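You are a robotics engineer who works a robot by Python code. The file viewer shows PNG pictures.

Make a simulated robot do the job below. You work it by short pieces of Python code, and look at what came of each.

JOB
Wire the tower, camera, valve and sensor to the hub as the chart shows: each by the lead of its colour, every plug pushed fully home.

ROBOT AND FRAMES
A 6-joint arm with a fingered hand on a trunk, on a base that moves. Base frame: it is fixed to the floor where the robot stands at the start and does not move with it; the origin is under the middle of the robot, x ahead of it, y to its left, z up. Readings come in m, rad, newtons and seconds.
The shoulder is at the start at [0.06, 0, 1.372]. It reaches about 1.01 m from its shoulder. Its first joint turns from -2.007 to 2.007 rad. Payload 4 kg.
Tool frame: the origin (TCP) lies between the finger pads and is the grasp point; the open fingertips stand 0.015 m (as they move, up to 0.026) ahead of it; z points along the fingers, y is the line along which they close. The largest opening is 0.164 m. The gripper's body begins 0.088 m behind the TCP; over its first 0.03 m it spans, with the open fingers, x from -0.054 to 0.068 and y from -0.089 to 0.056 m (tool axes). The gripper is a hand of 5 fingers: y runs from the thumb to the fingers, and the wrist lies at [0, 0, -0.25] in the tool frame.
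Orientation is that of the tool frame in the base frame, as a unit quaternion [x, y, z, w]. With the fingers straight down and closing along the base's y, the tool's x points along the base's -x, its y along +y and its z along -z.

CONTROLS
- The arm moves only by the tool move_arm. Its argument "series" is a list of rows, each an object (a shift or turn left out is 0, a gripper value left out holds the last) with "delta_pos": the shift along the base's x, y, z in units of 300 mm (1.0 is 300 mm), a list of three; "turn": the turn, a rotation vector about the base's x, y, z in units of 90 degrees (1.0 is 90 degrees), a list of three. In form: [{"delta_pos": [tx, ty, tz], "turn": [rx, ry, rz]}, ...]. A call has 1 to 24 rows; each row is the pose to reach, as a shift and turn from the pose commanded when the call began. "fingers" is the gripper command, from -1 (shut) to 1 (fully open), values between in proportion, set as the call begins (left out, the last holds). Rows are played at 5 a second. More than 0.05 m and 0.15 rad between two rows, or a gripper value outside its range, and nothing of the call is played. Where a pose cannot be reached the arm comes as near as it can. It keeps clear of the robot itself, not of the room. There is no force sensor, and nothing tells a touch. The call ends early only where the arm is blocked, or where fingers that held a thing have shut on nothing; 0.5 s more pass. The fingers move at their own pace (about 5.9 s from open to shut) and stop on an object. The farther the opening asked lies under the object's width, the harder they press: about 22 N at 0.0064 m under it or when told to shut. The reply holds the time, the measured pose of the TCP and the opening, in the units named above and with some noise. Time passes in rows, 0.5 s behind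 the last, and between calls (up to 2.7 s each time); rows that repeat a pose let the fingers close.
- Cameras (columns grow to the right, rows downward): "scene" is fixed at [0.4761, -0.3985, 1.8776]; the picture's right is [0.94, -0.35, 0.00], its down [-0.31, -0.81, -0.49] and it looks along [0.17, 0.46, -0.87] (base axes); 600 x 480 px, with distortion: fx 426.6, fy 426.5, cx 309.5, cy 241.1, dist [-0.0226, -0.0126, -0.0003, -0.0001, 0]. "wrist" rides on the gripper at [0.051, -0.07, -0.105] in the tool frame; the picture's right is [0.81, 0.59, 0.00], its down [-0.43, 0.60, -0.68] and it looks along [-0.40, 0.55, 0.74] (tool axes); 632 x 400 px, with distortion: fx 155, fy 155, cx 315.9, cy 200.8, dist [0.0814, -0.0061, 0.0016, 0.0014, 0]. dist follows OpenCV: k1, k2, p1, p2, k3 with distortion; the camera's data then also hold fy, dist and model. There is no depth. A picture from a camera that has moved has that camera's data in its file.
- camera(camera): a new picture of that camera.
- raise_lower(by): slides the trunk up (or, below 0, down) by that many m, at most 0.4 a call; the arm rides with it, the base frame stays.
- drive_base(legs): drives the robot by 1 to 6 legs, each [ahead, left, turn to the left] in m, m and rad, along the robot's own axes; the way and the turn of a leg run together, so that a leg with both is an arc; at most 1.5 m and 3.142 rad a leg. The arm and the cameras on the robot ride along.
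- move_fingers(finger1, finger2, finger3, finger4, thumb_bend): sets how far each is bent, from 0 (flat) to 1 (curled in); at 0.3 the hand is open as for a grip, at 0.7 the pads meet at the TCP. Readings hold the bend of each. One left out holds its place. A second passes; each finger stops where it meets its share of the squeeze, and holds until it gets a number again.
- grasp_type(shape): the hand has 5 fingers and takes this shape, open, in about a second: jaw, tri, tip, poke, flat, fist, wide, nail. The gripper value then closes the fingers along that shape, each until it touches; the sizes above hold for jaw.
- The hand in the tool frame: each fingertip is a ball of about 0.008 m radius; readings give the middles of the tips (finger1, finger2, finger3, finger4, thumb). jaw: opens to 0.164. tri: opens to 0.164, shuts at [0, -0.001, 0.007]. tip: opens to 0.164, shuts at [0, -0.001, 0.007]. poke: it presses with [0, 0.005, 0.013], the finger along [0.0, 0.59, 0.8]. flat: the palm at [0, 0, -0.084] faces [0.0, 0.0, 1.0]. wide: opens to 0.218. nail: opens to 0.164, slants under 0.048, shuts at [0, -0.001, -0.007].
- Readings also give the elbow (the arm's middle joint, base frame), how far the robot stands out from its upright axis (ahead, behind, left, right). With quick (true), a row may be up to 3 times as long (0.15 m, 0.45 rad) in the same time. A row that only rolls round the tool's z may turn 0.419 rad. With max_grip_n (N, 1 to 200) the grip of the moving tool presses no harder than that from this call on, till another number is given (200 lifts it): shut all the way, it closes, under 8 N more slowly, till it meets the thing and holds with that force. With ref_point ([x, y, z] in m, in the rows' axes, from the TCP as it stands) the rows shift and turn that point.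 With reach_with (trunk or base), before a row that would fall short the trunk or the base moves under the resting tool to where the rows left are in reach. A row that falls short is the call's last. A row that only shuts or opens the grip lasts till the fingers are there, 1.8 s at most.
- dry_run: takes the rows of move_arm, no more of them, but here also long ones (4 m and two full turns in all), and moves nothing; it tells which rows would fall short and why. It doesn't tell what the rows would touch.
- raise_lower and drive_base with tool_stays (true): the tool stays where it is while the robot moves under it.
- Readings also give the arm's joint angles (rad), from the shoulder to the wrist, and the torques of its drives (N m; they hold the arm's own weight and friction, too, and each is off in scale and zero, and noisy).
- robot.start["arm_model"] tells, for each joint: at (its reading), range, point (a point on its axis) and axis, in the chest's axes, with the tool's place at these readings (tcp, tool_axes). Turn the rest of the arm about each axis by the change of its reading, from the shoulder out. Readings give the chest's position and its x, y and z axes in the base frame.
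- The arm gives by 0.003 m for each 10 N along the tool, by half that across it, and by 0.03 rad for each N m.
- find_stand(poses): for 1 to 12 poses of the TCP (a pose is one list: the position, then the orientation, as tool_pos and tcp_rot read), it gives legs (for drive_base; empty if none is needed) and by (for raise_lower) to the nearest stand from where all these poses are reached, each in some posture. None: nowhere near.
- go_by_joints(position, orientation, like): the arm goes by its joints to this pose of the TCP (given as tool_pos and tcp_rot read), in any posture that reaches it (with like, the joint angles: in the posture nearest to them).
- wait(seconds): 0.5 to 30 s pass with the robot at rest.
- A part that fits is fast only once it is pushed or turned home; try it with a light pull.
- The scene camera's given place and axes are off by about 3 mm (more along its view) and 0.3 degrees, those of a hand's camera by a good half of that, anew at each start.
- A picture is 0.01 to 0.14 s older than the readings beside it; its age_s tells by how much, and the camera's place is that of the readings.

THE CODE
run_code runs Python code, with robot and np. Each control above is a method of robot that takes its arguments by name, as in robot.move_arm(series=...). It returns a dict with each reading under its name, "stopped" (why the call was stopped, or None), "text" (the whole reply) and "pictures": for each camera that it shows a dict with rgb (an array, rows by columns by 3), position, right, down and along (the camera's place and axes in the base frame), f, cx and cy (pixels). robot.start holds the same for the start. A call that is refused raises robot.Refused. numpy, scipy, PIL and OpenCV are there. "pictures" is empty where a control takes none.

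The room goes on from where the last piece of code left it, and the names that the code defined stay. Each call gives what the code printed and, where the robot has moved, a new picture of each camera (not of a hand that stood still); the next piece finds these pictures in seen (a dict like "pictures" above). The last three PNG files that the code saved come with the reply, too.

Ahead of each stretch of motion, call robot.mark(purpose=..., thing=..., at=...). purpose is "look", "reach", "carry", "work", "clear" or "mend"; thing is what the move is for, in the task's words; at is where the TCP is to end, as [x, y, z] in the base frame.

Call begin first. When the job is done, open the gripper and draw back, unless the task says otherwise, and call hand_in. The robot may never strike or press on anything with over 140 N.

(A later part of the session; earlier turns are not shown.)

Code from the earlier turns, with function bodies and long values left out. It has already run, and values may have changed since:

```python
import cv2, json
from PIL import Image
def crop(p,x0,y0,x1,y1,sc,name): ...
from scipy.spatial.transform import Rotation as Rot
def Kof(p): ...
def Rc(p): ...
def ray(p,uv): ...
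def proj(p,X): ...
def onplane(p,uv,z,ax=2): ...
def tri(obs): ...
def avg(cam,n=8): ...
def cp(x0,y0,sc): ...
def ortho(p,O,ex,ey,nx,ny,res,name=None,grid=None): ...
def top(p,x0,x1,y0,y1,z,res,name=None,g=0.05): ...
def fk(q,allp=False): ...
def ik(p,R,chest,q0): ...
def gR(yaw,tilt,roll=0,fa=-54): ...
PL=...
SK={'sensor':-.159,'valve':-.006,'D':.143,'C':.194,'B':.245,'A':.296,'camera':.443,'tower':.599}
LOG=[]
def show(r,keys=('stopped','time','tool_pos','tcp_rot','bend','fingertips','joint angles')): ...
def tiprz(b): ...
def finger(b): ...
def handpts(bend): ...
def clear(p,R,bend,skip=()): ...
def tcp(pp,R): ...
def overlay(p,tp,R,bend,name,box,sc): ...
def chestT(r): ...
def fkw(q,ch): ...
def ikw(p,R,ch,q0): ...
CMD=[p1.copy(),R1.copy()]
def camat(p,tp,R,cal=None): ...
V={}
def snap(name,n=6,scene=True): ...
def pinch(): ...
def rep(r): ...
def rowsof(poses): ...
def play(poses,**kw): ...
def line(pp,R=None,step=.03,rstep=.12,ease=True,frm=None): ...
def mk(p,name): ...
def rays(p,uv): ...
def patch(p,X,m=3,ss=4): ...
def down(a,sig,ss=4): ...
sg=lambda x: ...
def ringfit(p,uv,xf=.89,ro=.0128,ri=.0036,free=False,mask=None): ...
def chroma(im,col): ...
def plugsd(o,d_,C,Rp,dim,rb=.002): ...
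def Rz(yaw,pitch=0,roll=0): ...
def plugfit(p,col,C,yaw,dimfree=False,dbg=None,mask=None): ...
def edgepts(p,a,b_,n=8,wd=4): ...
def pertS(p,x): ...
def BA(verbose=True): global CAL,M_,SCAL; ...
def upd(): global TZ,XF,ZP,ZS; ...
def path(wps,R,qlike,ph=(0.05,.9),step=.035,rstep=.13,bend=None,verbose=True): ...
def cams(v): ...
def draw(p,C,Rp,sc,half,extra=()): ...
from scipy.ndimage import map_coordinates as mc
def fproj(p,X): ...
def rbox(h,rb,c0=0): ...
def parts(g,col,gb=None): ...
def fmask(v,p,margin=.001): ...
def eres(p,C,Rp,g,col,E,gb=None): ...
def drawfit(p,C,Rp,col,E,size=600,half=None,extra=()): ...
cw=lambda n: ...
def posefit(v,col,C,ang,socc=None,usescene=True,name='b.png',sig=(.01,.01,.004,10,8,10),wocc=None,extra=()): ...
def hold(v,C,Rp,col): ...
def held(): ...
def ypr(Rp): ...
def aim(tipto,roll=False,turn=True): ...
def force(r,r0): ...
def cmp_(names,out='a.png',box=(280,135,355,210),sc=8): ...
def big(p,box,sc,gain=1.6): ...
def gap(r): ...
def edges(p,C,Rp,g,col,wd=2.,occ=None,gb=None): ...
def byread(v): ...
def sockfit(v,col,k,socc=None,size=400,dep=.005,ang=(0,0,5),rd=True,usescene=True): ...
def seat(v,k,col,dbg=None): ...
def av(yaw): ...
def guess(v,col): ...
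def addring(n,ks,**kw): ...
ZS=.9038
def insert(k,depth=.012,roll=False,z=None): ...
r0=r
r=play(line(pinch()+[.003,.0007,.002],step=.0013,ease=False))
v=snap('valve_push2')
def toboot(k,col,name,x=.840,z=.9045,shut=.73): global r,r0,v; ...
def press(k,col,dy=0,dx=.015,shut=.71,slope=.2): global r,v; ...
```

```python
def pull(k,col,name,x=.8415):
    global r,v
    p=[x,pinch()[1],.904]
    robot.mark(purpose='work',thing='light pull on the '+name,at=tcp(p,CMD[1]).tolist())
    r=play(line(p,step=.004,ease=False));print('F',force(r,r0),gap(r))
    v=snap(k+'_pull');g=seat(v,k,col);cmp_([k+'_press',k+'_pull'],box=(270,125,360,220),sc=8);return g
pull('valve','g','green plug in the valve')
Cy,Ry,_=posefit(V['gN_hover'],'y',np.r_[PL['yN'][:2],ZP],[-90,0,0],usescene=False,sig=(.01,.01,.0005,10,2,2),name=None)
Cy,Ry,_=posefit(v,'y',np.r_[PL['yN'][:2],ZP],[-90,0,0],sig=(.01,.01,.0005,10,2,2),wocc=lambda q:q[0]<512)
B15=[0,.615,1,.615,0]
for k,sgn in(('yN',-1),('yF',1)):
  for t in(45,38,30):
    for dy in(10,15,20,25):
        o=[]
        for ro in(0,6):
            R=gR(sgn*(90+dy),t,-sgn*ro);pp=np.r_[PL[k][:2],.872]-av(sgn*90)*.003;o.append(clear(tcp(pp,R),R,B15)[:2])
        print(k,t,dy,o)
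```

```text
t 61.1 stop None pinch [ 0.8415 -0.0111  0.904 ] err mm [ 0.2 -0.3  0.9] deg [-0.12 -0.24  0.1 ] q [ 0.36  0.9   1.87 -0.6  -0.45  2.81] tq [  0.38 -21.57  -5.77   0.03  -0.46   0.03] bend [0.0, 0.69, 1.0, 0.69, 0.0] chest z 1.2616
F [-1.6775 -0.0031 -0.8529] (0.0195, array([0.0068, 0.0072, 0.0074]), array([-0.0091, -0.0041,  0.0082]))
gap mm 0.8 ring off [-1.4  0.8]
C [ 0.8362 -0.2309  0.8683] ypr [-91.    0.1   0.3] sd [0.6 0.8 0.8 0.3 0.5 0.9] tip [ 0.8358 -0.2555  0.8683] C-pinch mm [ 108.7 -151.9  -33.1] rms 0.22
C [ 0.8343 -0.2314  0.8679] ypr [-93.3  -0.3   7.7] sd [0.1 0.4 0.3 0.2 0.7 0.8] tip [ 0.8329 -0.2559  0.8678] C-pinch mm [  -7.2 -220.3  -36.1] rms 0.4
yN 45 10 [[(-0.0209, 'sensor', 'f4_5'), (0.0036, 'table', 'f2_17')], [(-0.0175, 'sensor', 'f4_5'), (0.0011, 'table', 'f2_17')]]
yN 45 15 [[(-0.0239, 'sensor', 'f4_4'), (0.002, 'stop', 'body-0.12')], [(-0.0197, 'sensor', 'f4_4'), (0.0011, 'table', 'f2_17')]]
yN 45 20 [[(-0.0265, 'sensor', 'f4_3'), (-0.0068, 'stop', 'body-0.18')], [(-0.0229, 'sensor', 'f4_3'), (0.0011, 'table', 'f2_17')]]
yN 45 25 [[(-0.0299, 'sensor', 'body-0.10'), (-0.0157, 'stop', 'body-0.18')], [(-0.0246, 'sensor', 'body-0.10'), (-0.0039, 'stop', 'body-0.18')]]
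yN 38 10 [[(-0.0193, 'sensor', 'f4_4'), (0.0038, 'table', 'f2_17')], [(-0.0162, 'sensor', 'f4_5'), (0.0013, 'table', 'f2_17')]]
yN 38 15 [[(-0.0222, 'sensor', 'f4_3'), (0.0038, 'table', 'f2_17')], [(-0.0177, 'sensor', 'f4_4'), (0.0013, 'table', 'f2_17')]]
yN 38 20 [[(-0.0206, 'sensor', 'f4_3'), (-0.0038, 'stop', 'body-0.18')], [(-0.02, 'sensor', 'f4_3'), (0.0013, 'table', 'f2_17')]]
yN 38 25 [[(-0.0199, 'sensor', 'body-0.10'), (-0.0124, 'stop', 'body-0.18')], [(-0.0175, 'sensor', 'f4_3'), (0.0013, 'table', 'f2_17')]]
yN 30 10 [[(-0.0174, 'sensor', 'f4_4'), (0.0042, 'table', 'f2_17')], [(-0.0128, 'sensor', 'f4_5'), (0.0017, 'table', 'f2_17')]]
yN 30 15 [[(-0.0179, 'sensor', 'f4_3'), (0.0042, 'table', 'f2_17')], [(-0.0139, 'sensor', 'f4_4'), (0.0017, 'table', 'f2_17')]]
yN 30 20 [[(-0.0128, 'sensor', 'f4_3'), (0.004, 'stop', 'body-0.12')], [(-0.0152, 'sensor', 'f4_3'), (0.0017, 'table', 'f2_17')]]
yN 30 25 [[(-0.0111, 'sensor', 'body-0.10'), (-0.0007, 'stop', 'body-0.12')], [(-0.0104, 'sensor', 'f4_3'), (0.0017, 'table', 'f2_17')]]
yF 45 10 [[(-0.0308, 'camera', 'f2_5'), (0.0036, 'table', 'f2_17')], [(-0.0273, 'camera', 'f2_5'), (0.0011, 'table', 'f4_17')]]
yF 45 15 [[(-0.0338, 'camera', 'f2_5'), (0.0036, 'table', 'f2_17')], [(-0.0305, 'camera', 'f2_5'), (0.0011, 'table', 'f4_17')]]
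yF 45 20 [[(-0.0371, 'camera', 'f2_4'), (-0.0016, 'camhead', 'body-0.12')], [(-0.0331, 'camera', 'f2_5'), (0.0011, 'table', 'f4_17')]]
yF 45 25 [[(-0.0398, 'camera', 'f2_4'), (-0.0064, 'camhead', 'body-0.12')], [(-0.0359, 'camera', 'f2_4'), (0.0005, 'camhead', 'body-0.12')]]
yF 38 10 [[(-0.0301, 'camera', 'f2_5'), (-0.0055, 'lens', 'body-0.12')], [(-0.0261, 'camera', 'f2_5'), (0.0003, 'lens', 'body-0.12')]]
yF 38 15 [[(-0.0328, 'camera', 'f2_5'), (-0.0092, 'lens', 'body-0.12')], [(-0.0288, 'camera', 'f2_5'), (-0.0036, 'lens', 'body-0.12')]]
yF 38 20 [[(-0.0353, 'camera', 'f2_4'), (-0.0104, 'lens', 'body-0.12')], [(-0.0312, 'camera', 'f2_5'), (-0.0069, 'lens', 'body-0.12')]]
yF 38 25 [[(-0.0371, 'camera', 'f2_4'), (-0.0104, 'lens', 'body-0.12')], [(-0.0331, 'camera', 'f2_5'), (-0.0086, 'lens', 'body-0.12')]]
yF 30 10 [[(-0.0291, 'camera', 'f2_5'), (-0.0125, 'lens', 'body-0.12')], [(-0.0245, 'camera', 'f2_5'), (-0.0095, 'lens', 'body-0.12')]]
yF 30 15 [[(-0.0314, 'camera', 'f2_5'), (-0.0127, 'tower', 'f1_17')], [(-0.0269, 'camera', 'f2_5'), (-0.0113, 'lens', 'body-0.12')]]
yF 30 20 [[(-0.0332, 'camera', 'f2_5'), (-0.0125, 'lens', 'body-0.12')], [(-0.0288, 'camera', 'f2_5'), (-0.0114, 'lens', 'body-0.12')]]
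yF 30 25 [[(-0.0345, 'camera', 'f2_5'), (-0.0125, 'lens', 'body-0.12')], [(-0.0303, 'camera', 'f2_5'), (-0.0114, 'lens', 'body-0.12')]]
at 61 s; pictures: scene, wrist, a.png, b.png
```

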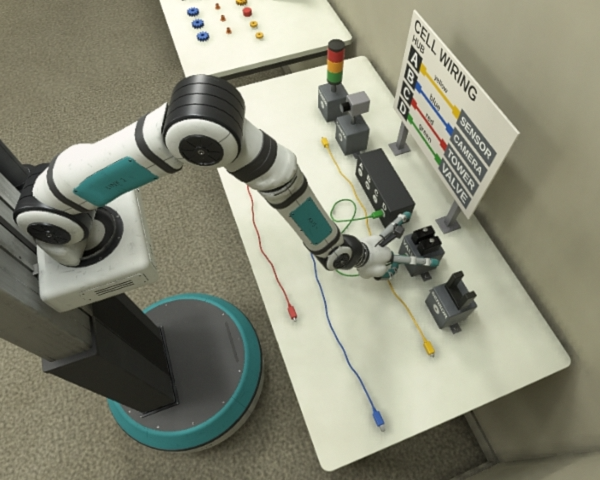

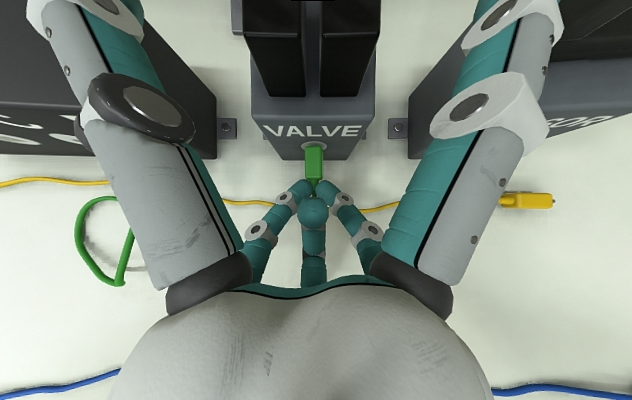

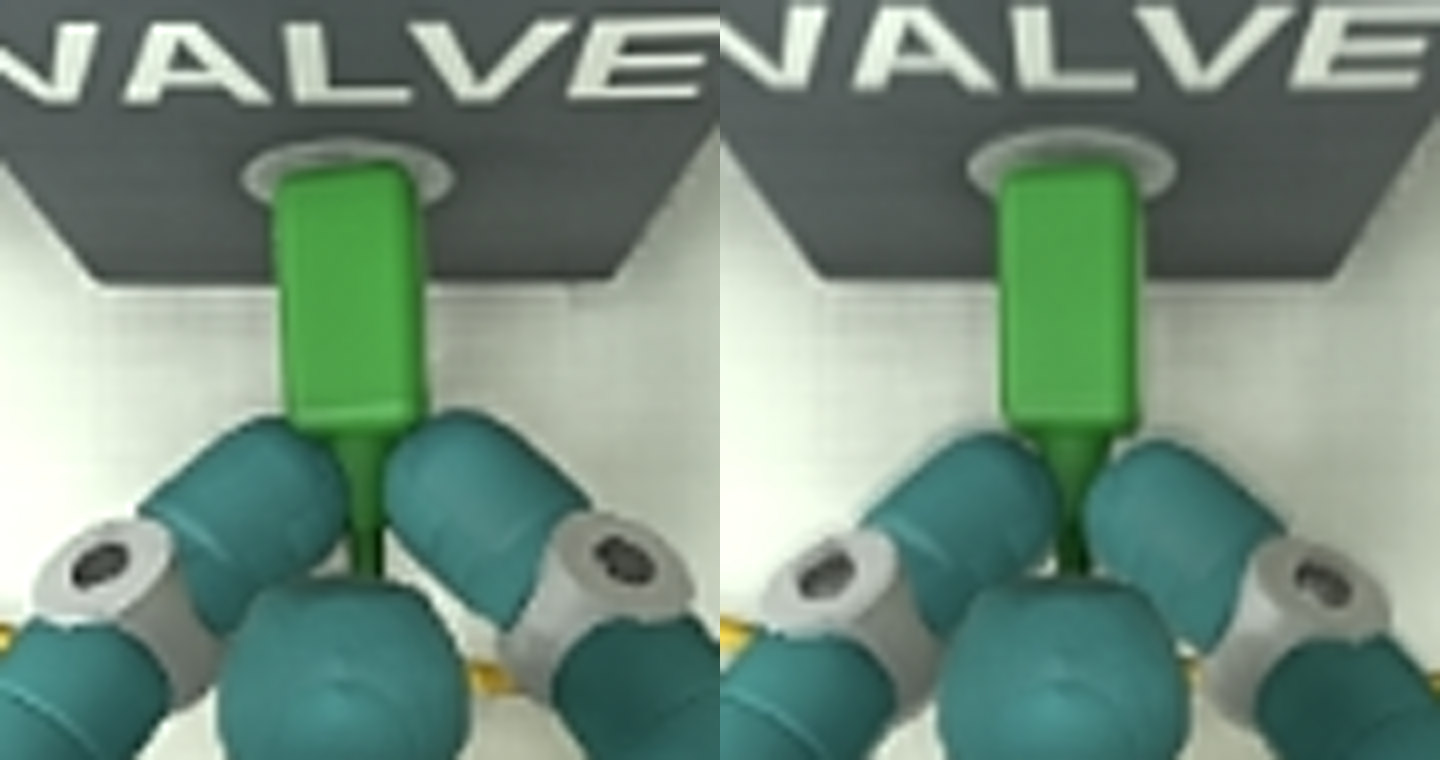

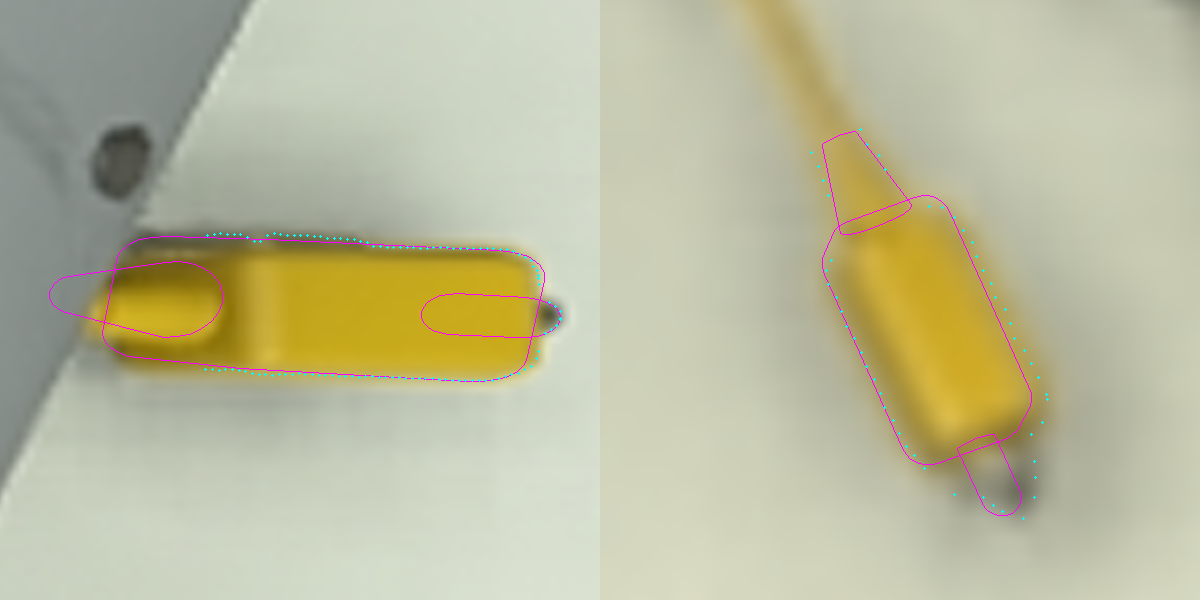

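```python
def letgo(k,col,name):
    global r,v
    robot.mark(purpose='clear',thing=name,at=(CMD[0]+[-.01,0,.05]).tolist())
    r=robot.move_fingers(finger2=.622,finger4=.622);rep(r)
    v=snap(k+'_done');seat(v,k,col)
letgo('valve','g','green plug in the valve')
Image.fromarray(np.hstack([big(V[n],(293,125,333,165),12,1.4) for n in('D_pull','D_done','valve_done')])).save('a.png')
B15=[0,.622,1,.622,0]
for k,sgn in(('yN',-1),('yF',1)):
  for t in(50,45,38):
    for dy in(10,15,20,25,30):
        o=[]
        for ro in(0,6):
            R=gR(sgn*(90-dy),t,-sgn*ro);pp=np.r_[PL[k][:2],.872]-av(sgn*90)*.003;o.append(clear(tcp(pp,R),R,B15,skip=('table',))[:2])
        print(k,t,dy,o)
```

```text
t 62.7 stop None pinch [ 0.8415 -0.0111  0.904 ] err mm [-0.2  0.2 -0.2] deg [-0.08  0.02  0.  ] q [ 0.36  0.9   1.87 -0.6  -0.45  2.81] tq [ -0.1  -22.72  -6.62   0.17  -0.92   0.  ] bend [0.0, 0.62, 1.0, 0.62, 0.0] chest z 1.2615
gap mm 1.0 ring off [0.5 1.1]
yN 50 10 [[(-0.0033, 'sensor', 'f4_5'), (0.0273, 'stop', 'f5_5')], [(-0.0003, 'sensor', 'f4_5'), (0.0327, 'stop', 'f4_5')]]
yN 50 15 [[(0.0018, 'sensor', 'f4_5'), (0.0267, 'stop', 'f5_8')], [(0.0048, 'sensor', 'f4_5'), (0.0364, 'stop', 'f5_8')]]
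yN 50 20 [[(0.0072, 'sensor', 'f4_5'), (0.0245, 'stop', 'f5_9')], [(0.0096, 'sensor', 'f4_11'), (0.0342, 'stop', 'f5_9')]]
yN 50 25 [[(0.0116, 'sensor', 'f4_11'), (0.0216, 'stop', 'f5_10')], [(0.0126, 'sensor', 'f4_11'), (0.0313, 'stop', 'f5_10')]]
yN 50 30 [[(0.0148, 'sensor', 'f4_11'), (0.0182, 'stop', 'f5_11')], [(0.0158, 'sensor', 'f4_11'), (0.0278, 'stop', 'f5_11')]]
yN 45 10 [[(-0.0037, 'sensor', 'f4_5'), (0.0293, 'stop', 'f4_5')], [(-0.0003, 'sensor', 'f4_5'), (0.0327, 'stop', 'f4_5')]]
yN 45 15 [[(0.0012, 'sensor', 'f4_5'), (0.0289, 'stop', 'f5_5')], [(0.0045, 'sensor', 'f4_5'), (0.0375, 'stop', 'f4_5')]]
yN 45 20 [[(0.0063, 'sensor', 'f4_5'), (0.0276, 'stop', 'f5_8')], [(0.0095, 'sensor', 'f4_11'), (0.0372, 'stop', 'f5_8')]]
yN 45 25 [[(0.0113, 'sensor', 'f4_11'), (0.0247, 'stop', 'f5_9')], [(0.0124, 'sensor', 'f4_11'), (0.0342, 'stop', 'f5_9')]]
yN 45 30 [[(0.0145, 'sensor', 'f4_11'), (0.0212, 'stop', 'f5_10')], [(0.0155, 'sensor', 'f4_11'), (0.0306, 'stop', 'f5_10')]]
yN 38 10 [[(-0.0045, 'sensor', 'f4_5'), (0.0285, 'stop', 'f4_5')], [(-0.0004, 'sensor', 'f4_5'), (0.0326, 'stop', 'f4_5')]]
yN 38 15 [[(0.0001, 'sensor', 'f4_5'), (0.0331, 'stop', 'f4_5')], [(0.004, 'sensor', 'f4_5'), (0.037, 'stop', 'f4_5')]]
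yN 38 20 [[(0.0049, 'sensor', 'f4_5'), (0.0309, 'stop', 'f5_5')], [(0.0088, 'sensor', 'f4_5'), (0.0409, 'stop', 'f5_5')]]
yN 38 25 [[(0.01, 'sensor', 'f4_5'), (0.0286, 'stop', 'f5_5')], [(0.0121, 'sensor', 'f4_11'), (0.0384, 'stop', 'f5_8')]]
yN 38 30 [[(0.0138, 'sensor', 'f4_11'), (0.0254, 'stop', 'f5_8')], [(0.0151, 'sensor', 'f4_11'), (0.0347, 'stop', 'f5_9')]]
yF 50 10 [[(-0.0132, 'camera', 'f2_5'), (0.014, 'hub', 'body-0.12')], [(-0.0101, 'camera', 'f2_5'), (0.0157, 'camhead', 'f1_9')]]
yF 50 15 [[(-0.0081, 'camera', 'f2_5'), (0.0172, 'camhead', 'f1_5')], [(-0.0051, 'camera', 'f2_5'), (0.0153, 'camhead', 'f1_9')]]
yF 50 20 [[(-0.0027, 'camera', 'f2_5'), (0.018, 'camhead', 'f1_5')], [(-0.0003, 'camera', 'f2_11'), (0.0149, 'camhead', 'f1_10')]]
yF 50 25 [[(0.0018, 'camera', 'f2_11'), (0.0185, 'camhead', 'f1_8')], [(0.0027, 'camera', 'f2_11'), (0.0148, 'camhead', 'f1_10')]]
yF 50 30 [[(0.005, 'camera', 'f2_11'), (0.0189, 'camhead', 'f1_8')], [(0.0059, 'camera', 'f2_11'), (0.0149, 'camhead', 'f1_10')]]
yF 45 10 [[(-0.0136, 'camera', 'f2_5'), (0.0159, 'camhead', 'f1_5')], [(-0.0102, 'camera', 'f2_5'), (0.0169, 'camhead', 'f1_7')]]
yF 45 15 [[(-0.0087, 'camera', 'f2_5'), (0.0162, 'camhead', 'f1_5')], [(-0.0053, 'camera', 'f2_5'), (0.0162, 'camhead', 'f1_8')]]
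yF 45 20 [[(-0.0035, 'camera', 'f2_5'), (0.0166, 'camhead', 'f1_5')], [(-0.0004, 'camera', 'f2_11'), (0.016, 'camhead', 'f1_8')]]
yF 45 25 [[(0.0014, 'camera', 'f2_11'), (0.0172, 'camhead', 'f1_5')], [(0.0026, 'camera', 'f2_11'), (0.0158, 'camhead', 'f1_9')]]
yF 45 30 [[(0.0046, 'camera', 'f2_11'), (0.0179, 'camhead', 'f1_5')], [(0.0057, 'camera', 'f2_11'), (0.0158, 'camhead', 'f1_9')]]
yF 38 10 [[(-0.0143, 'camera', 'f2_5'), (0.0088, 'lens', 'body-0.12')], [(-0.0103, 'camera', 'f2_5'), (0.0155, 'lens', 'f1_3')]]
yF 38 15 [[(-0.0098, 'camera', 'f2_5'), (0.0123, 'lens', 'body-0.11')], [(-0.0058, 'camera', 'f2_5'), (0.0158, 'lens', 'f1_3')]]
yF 38 20 [[(-0.0049, 'camera', 'f2_5'), (0.0152, 'lens', 'cam')], [(-0.0011, 'camera', 'f2_5'), (0.016, 'camhead', 'f1_5')]]
yF 38 25 [[(0.0001, 'camera', 'f2_5'), (0.0149, 'lens', 'cam')], [(0.0022, 'camera', 'f2_11'), (0.0161, 'camhead', 'f1_5')]]
yF 38 30 [[(-0.0005, 'camera', 'f1_16'), (0.0145, 'lens', 'cam')], [(0.0052, 'camera', 'f2_11'), (0.0164, 'camhead', 'f1_5')]]
at 63 s; pictures: scene, wrist, a.png
```

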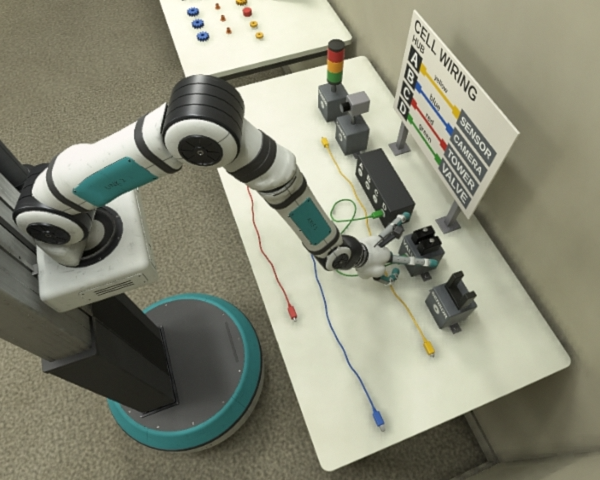

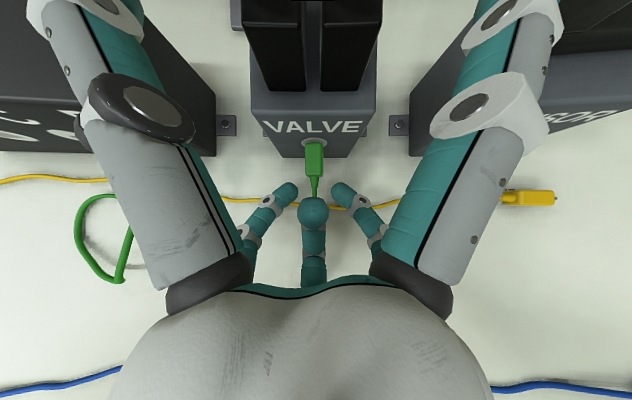

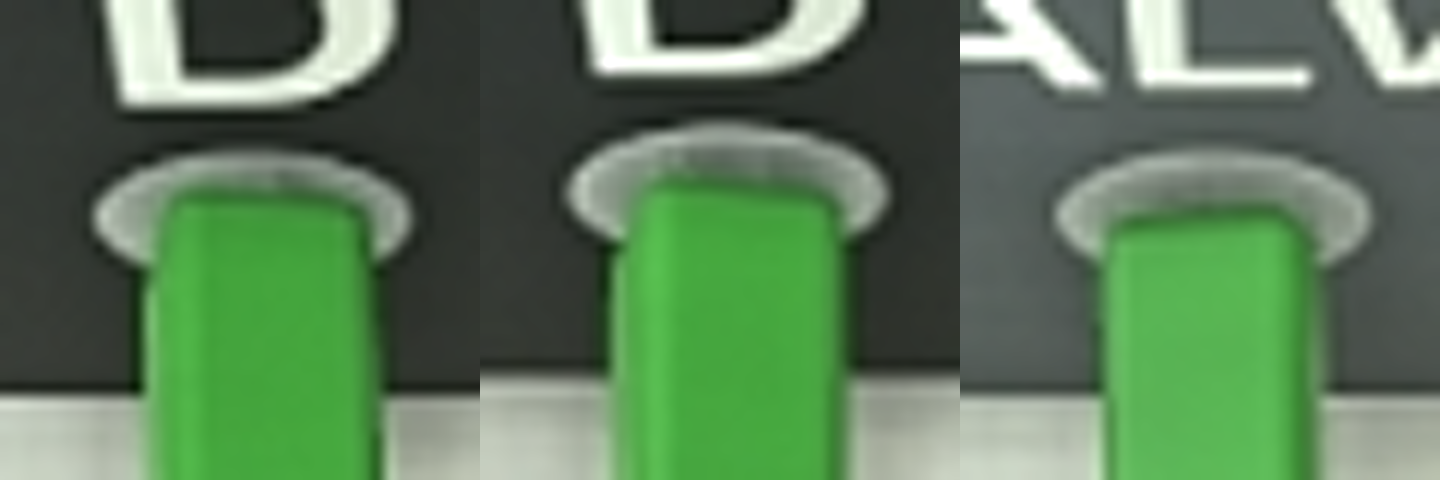

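```python
def prof(p,y,z,xs,f=None,w=(-.002,0,.002)):
    g=p['rgb'].astype(float).mean(2) if f is None else f
    return np.mean([mc(g,fproj(p,np.c_[xs,y+d_+0*xs,z+0*xs]).T[::-1],order=1) for d_ in w],0)
def edge1(p,y,z,x0,x1,sign,f=None,w=(-.002,0,.002)):
    xs=np.arange(x0,x1,.0001);gm=np.maximum(sign*np.gradient(prof(p,y,z,xs,f,w)),0);j=np.convolve(gm,np.ones(9),'same').argmax();s_=slice(max(j-12,0),j+13);return gm[s_]**2@xs[s_]/(gm[s_]**2).sum()
for n,k in(('D_push3','D'),('D_back','D'),('D_boot2','D'),('D_press2','D'),('D_press3','D'),('D_pull','D'),('D_done','D'),('valve_push2','valve'),('valve_back','valve'),('valve_boot','valve'),('valve_press','valve'),('valve_pull','valve'),('valve_done','valve')):
    p=cams(byread(V[n]))[0];y=SK[k]+(-.001 if k=='D' else .001)
    bot=np.mean([edge1(p,y+d_,ZS-.045,XF-.008,XF+.008,-1) for d_ in((.045,.055) if k=='D' else(-.028,.028))]);rt=edge1(p,y,ZS+.0122,XF-.004,XF+.0028,-1,w=(-.001,0,.001))
    cr=p['rgb'][...,1]-p['rgb'][...,2]
    fr=edge1(p,y,ZS+.006,XF-.009,XF+.003,-1,cr)
    print('%-12s face foot %.1f ring top %.1f plug front %.1f | foot-front %.1f ring-front %.1f'%(n,*(1e3*(np.array([bot,rt,fr])-XF)),1e3*(bot-fr),1e3*(rt-fr)))
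```

```text
D_push3      face foot 0.7 ring top 0.1 plug front -5.5 | foot-front 6.3 ring-front 5.6
D_back       face foot 0.5 ring top -0.3 plug front -5.5 | foot-front 6.0 ring-front 5.2
D_boot2      face foot 1.4 ring top -0.0 plug front -4.3 | foot-front 5.7 ring-front 4.3
D_press2     face foot 2.2 ring top 1.8 plug front -1.2 | foot-front 3.4 ring-front 3.0
D_press3     face foot -0.6 ring top -1.6 plug front -1.9 | foot-front 1.3 ring-front 0.3
D_pull       face foot 0.8 ring top 0.1 plug front -0.2 | foot-front 1.0 ring-front 0.3
D_done       face foot 0.4 ring top -0.7 plug front -2.2 | foot-front 2.7 ring-front 1.5
valve_push2  face foot -0.2 ring top -0.8 plug front -6.1 | foot-front 5.9 ring-front 5.3
valve_back   face foot 0.8 ring top -0.1 plug front -5.3 | foot-front 6.1 ring-front 5.2
valve_boot   face foot 2.2 ring top 0.7 plug front -4.5 | foot-front 6.7 ring-front 5.2
valve_press  face foot 1.2 ring top 0.6 plug front -0.2 | foot-front 1.4 ring-front 0.8
valve_pull   face foot -0.2 ring top -1.3 plug front -3.1 | foot-front 2.9 ring-front 1.8
valve_done   face foot 1.3 ring top 0.6 plug front -1.3 | foot-front 2.6 ring-front 1.9
at 63 s; pictures: none, as the robot has not moved
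```

```python
def strip(n,k,dy=0):
    p=cams(byread(V[n]))[0];y=SK[k]+dy
    rt=edge1(p,y,ZS+.0122,XF-.004,XF+.0028,-1,w=(-.001,0,.001))
    im=ortho(p,[rt+.01,y+.016,ZS],[0,-1,0],[-1,0,0],200,420,.00016).copy();im=np.clip(im*1.3,0,255).astype(np.uint8)
    for d_ in(0,.03,.04,.045): cv2.line(im,(0,int((.01+d_)/.00016)),(70,int((.01+d_)/.00016)),(255,0,255),1);cv2.line(im,(130,int((.01+d_)/.00016)),(200,int((.01+d_)/.00016)),(255,0,255),1)
    cv2.putText(im,n,(2,12),0,.45,(255,255,0),1);return im
Image.fromarray(cv2.resize(np.hstack([strip(n,'D',-.001) for n in('D_back','D_press3','D_pull','D_done')]+[strip(n,'valve',.001) for n in('valve_back','valve_press','valve_done')]),None,fx=1.1,fy=2)).save('a.png')
```

```text
at 63 s; pictures: a.png
```

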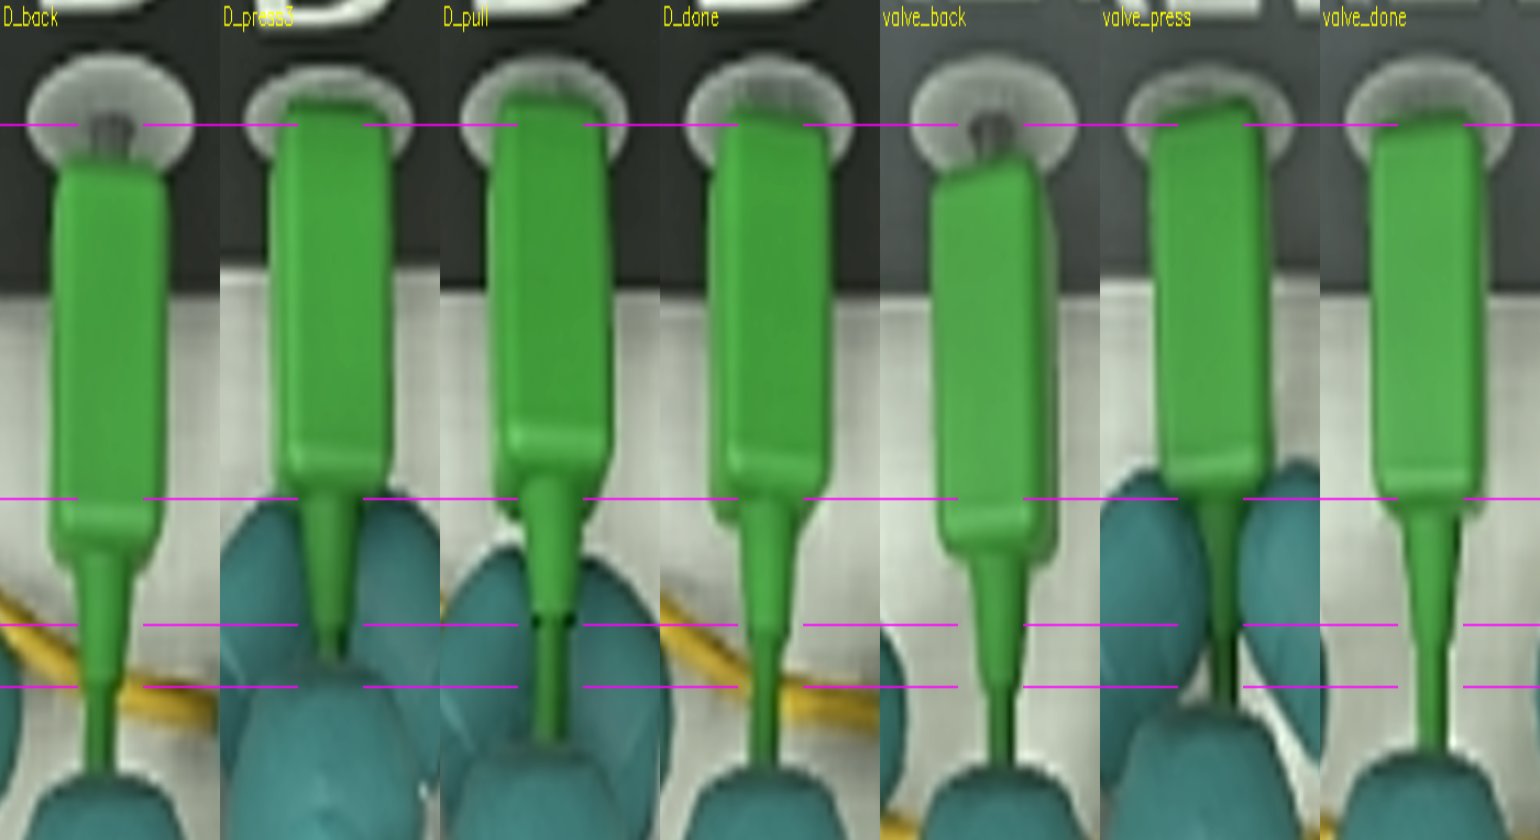

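```python
Cy=np.array([.8357,-.232,ZP]);yw=-71
P=path([[.828,-.02,.955],[.815,-.13,.955],Cy+[-.006,.019,.036]],gR(yw,45),[0.4,1.2,0,1.2,1.8,-.7,1.4],verbose=False)
robot.mark(purpose='reach',thing='yellow lead: plug for the sensor',at=tcp(Cy,gR(yw,45)).tolist())
r=play(P)
v=snap('yN_hover');C,Rp,tip=posefit(v,'y',Cy,[-91,0,0],usescene=False,sig=(.01,.01,.0005,10,2,2))
crop(v,150,100,400,300,5,'a.png')
```

```text
13 rows; end [ 0.35  1.08  1.43  1.67 -0.59  1.55] min clear (0.0018, 'stop', 'f5_17') (0.0342, 'table', 'f2_17')
t 66.2 stop None pinch [ 0.8297 -0.213   0.9024] err mm [ 0.5  1.1 -0.2] deg [-0.01  0.13 -0.15] q [ 0.34  1.08  1.44  1.67 -0.59  1.55] tq [ -0.12 -26.26  -8.08  -0.49  -0.51   0.05] bend [0.0, 0.62, 1.0, 0.62, 0.07] chest z 1.2615
C [ 0.8346 -0.2333  0.8667] ypr [-90.4  -1.3   0.7] sd [0.1 0.2 0.5 0.2 1.2 0.8] tip [ 0.8345 -0.2579  0.8662] C-pinch mm [  4.9 -20.3 -35.7] rms 0.19
at 66 s; pictures: scene, wrist, b.png, a.png
```

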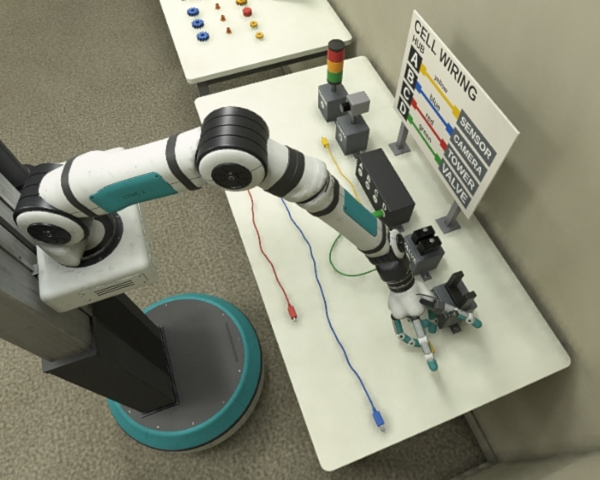

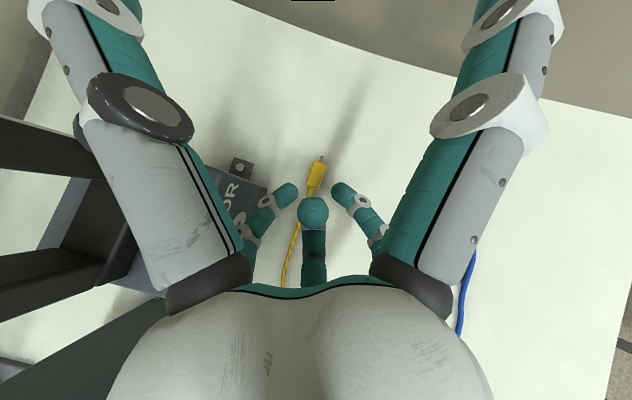

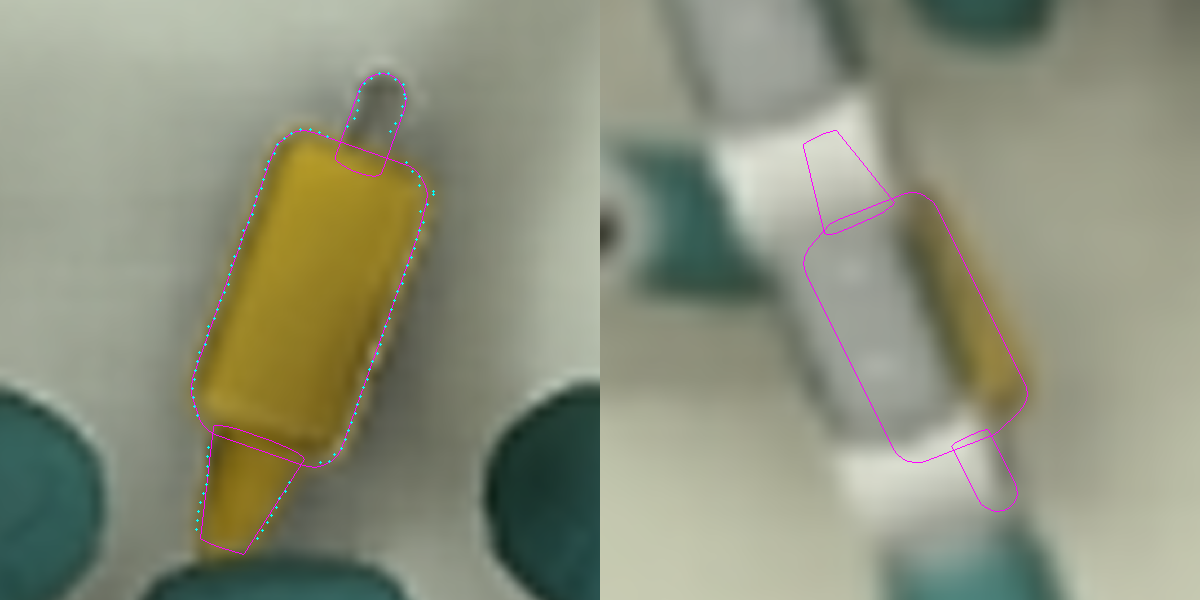

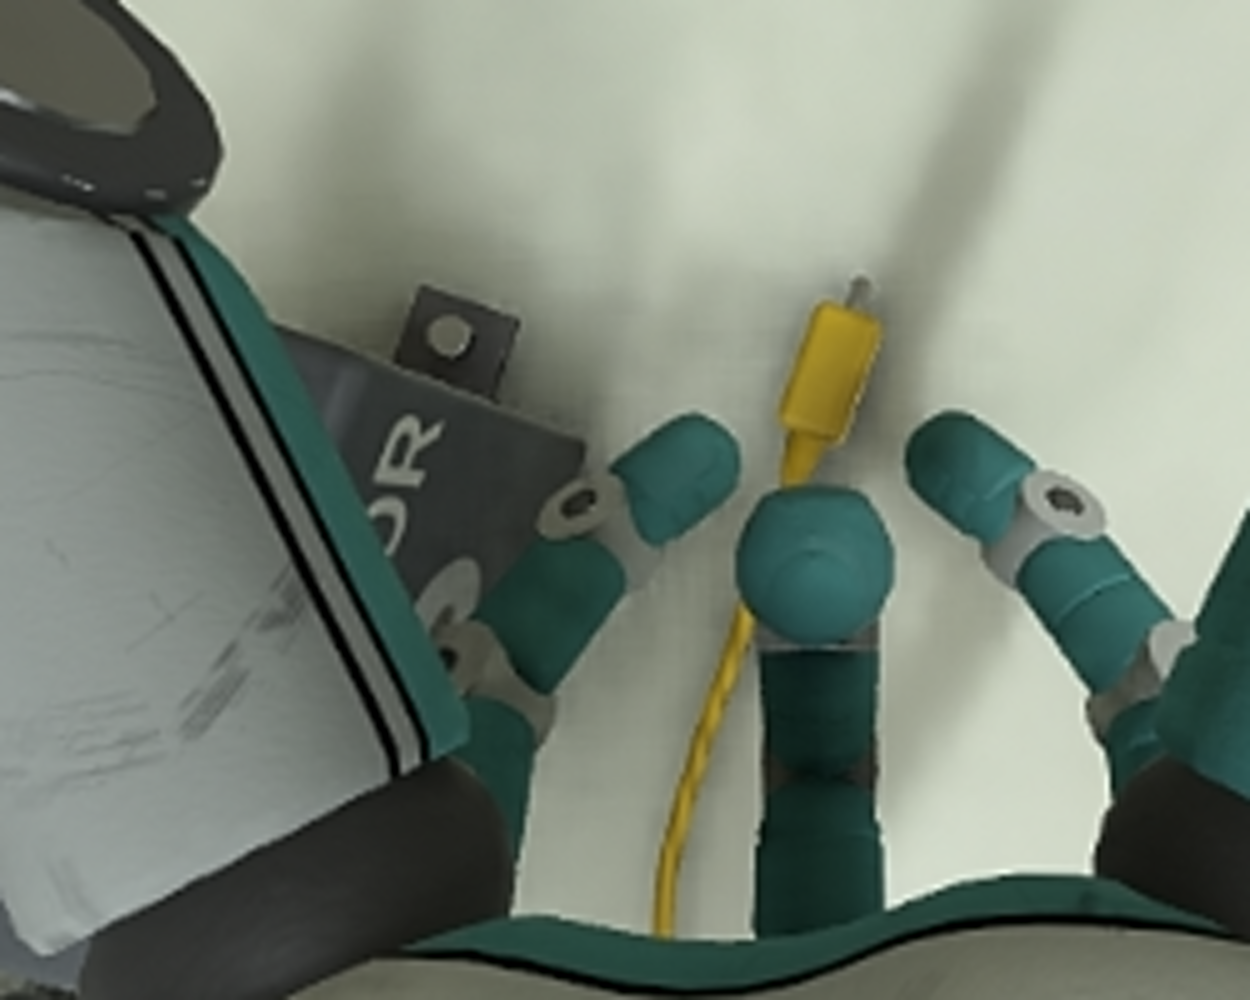

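```python
print(r['fingertips'])
def safe(P,m,bend=None):
    bend=LOG[-1]['bend'] if bend is None else bend;Q=[tuple(CMD)]+list(P);o=[]
    for (p,R),(p2,R2) in zip(Q[:-1],Q[1:]):
        rv=Rot.from_matrix(R2@R.T).as_rotvec()
        for t in(.33,.67,1): o.append(clear(p+(p2-p)*t,Rot.from_rotvec(rv*t).as_matrix()@R,bend,skip=('table',))[0])
    print('clearance',min(o));assert min(o)[0]>m,'too close';return P
P=safe(line([.8346,-.2312,.872],step=.016),.003)
r=play(P);print(r['fingertips'])
v=snap('yN_down',scene=False)
r=robot.move_fingers(finger2=.66,finger4=.66,thumb_bend=0);rep(r);print(gap(r))
v=snap('yN_touch',scene=False)
cmp_(['yN_down','yN_touch'],box=(270,140,360,220))
```

```text
[[0.1115, -0.0355, -0.0111], [0.0148, 0.019, 0.0057], [0.0121, -0.0164, -0.0478], [-0.0234, -0.0059, 0.0063], [-0.0005, -0.1192, -0.0124]]
clearance (0.006, 'sensor', 'f4_5')
t 67.2 stop None pinch [ 0.8346 -0.2312  0.872 ] err mm [0.7 0.2 1.6] deg [-0.01  0.13 -0.15] q [ 0.37  1.17  1.34  1.66 -0.58  1.54] tq [  0.17 -27.22  -8.21  -0.45  -0.42   0.04] bend [0.0, 0.62, 1.0, 0.62, 0.07] chest z 1.2615
[[0.1115, -0.0355, -0.0111], [0.0148, 0.019, 0.0057], [0.0121, -0.0164, -0.0478], [-0.0234, -0.0059, 0.0063], [-0.0005, -0.1192, -0.0124]]
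t 68.5 stop None pinch [ 0.8346 -0.2312  0.872 ] err mm [ 0.3  0.7 -0.6] deg [-0.01  0.13 -0.15] q [ 0.37  1.17  1.34  1.65 -0.57  1.54] tq [ -0.09 -26.54  -8.49  -0.42  -0.54  -0.01] bend [0.0, 0.66, 1.0, 0.66, 0.07] chest z 1.2615
(0.0302, array([0.0098, 0.0126, 0.0065]), array([-0.0148, -0.0049,  0.0066]))
at 68 s; pictures: scene, wrist, a.png
```

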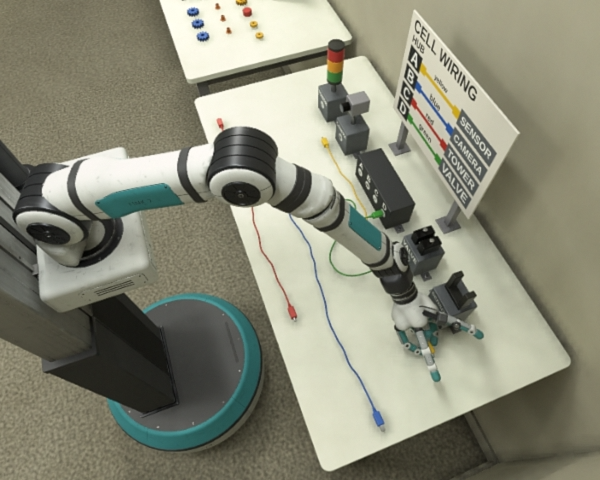

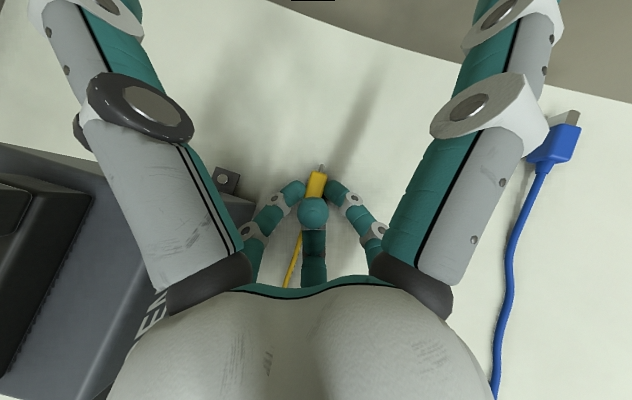

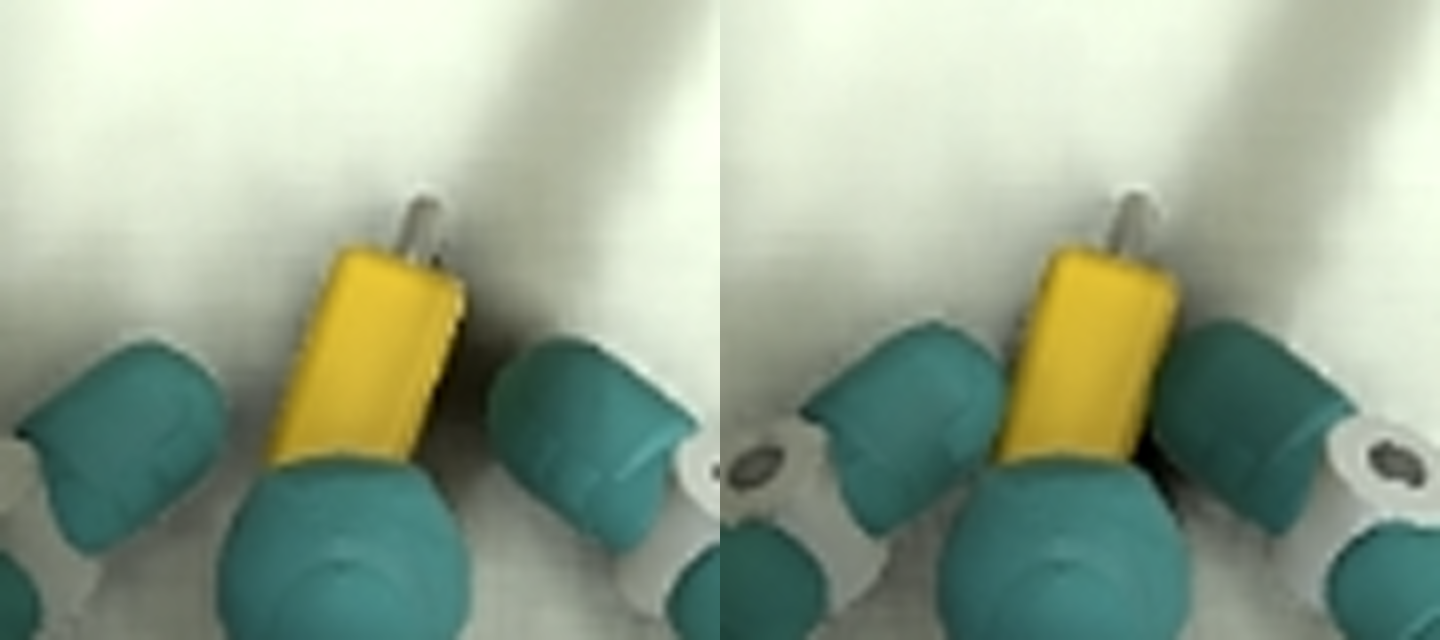

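```python
r=robot.move_fingers(finger2=.8,finger4=.8);rep(r);print(gap(r))
v=snap('yN_shut');C,yaw=guess(v,'y');C,Rp,tip=posefit(v,'y',C,[yaw,0,0],usescene=False)
cmp_(['yN_touch','yN_shut'],box=(270,140,360,220))
```

```text
t 69.4 stop None pinch [ 0.8346 -0.2312  0.872 ] err mm [ 0.3  0.6 -0.6] deg [-0.01  0.13 -0.15] q [ 0.37  1.17  1.34  1.65 -0.57  1.54] tq [  0.02 -26.55  -8.43  -0.43  -0.54  -0.02] bend [0.0, 0.67, 1.0, 0.68, 0.07] chest z 1.2615
(0.0284, array([0.0102, 0.0107, 0.0061]), array([-0.0131, -0.0056,  0.0056]))
C [ 0.8337 -0.2369  0.859 ] ypr [-79.5   3.9  -7.2] sd [0.2 0.6 2.2 0.2 1.3 1.6] tip [ 0.8382 -0.261   0.8607] C-pinch mm [ -0.9  -5.7 -13. ] rms 0.21
at 69 s; pictures: scene, wrist, b.png, a.png
```

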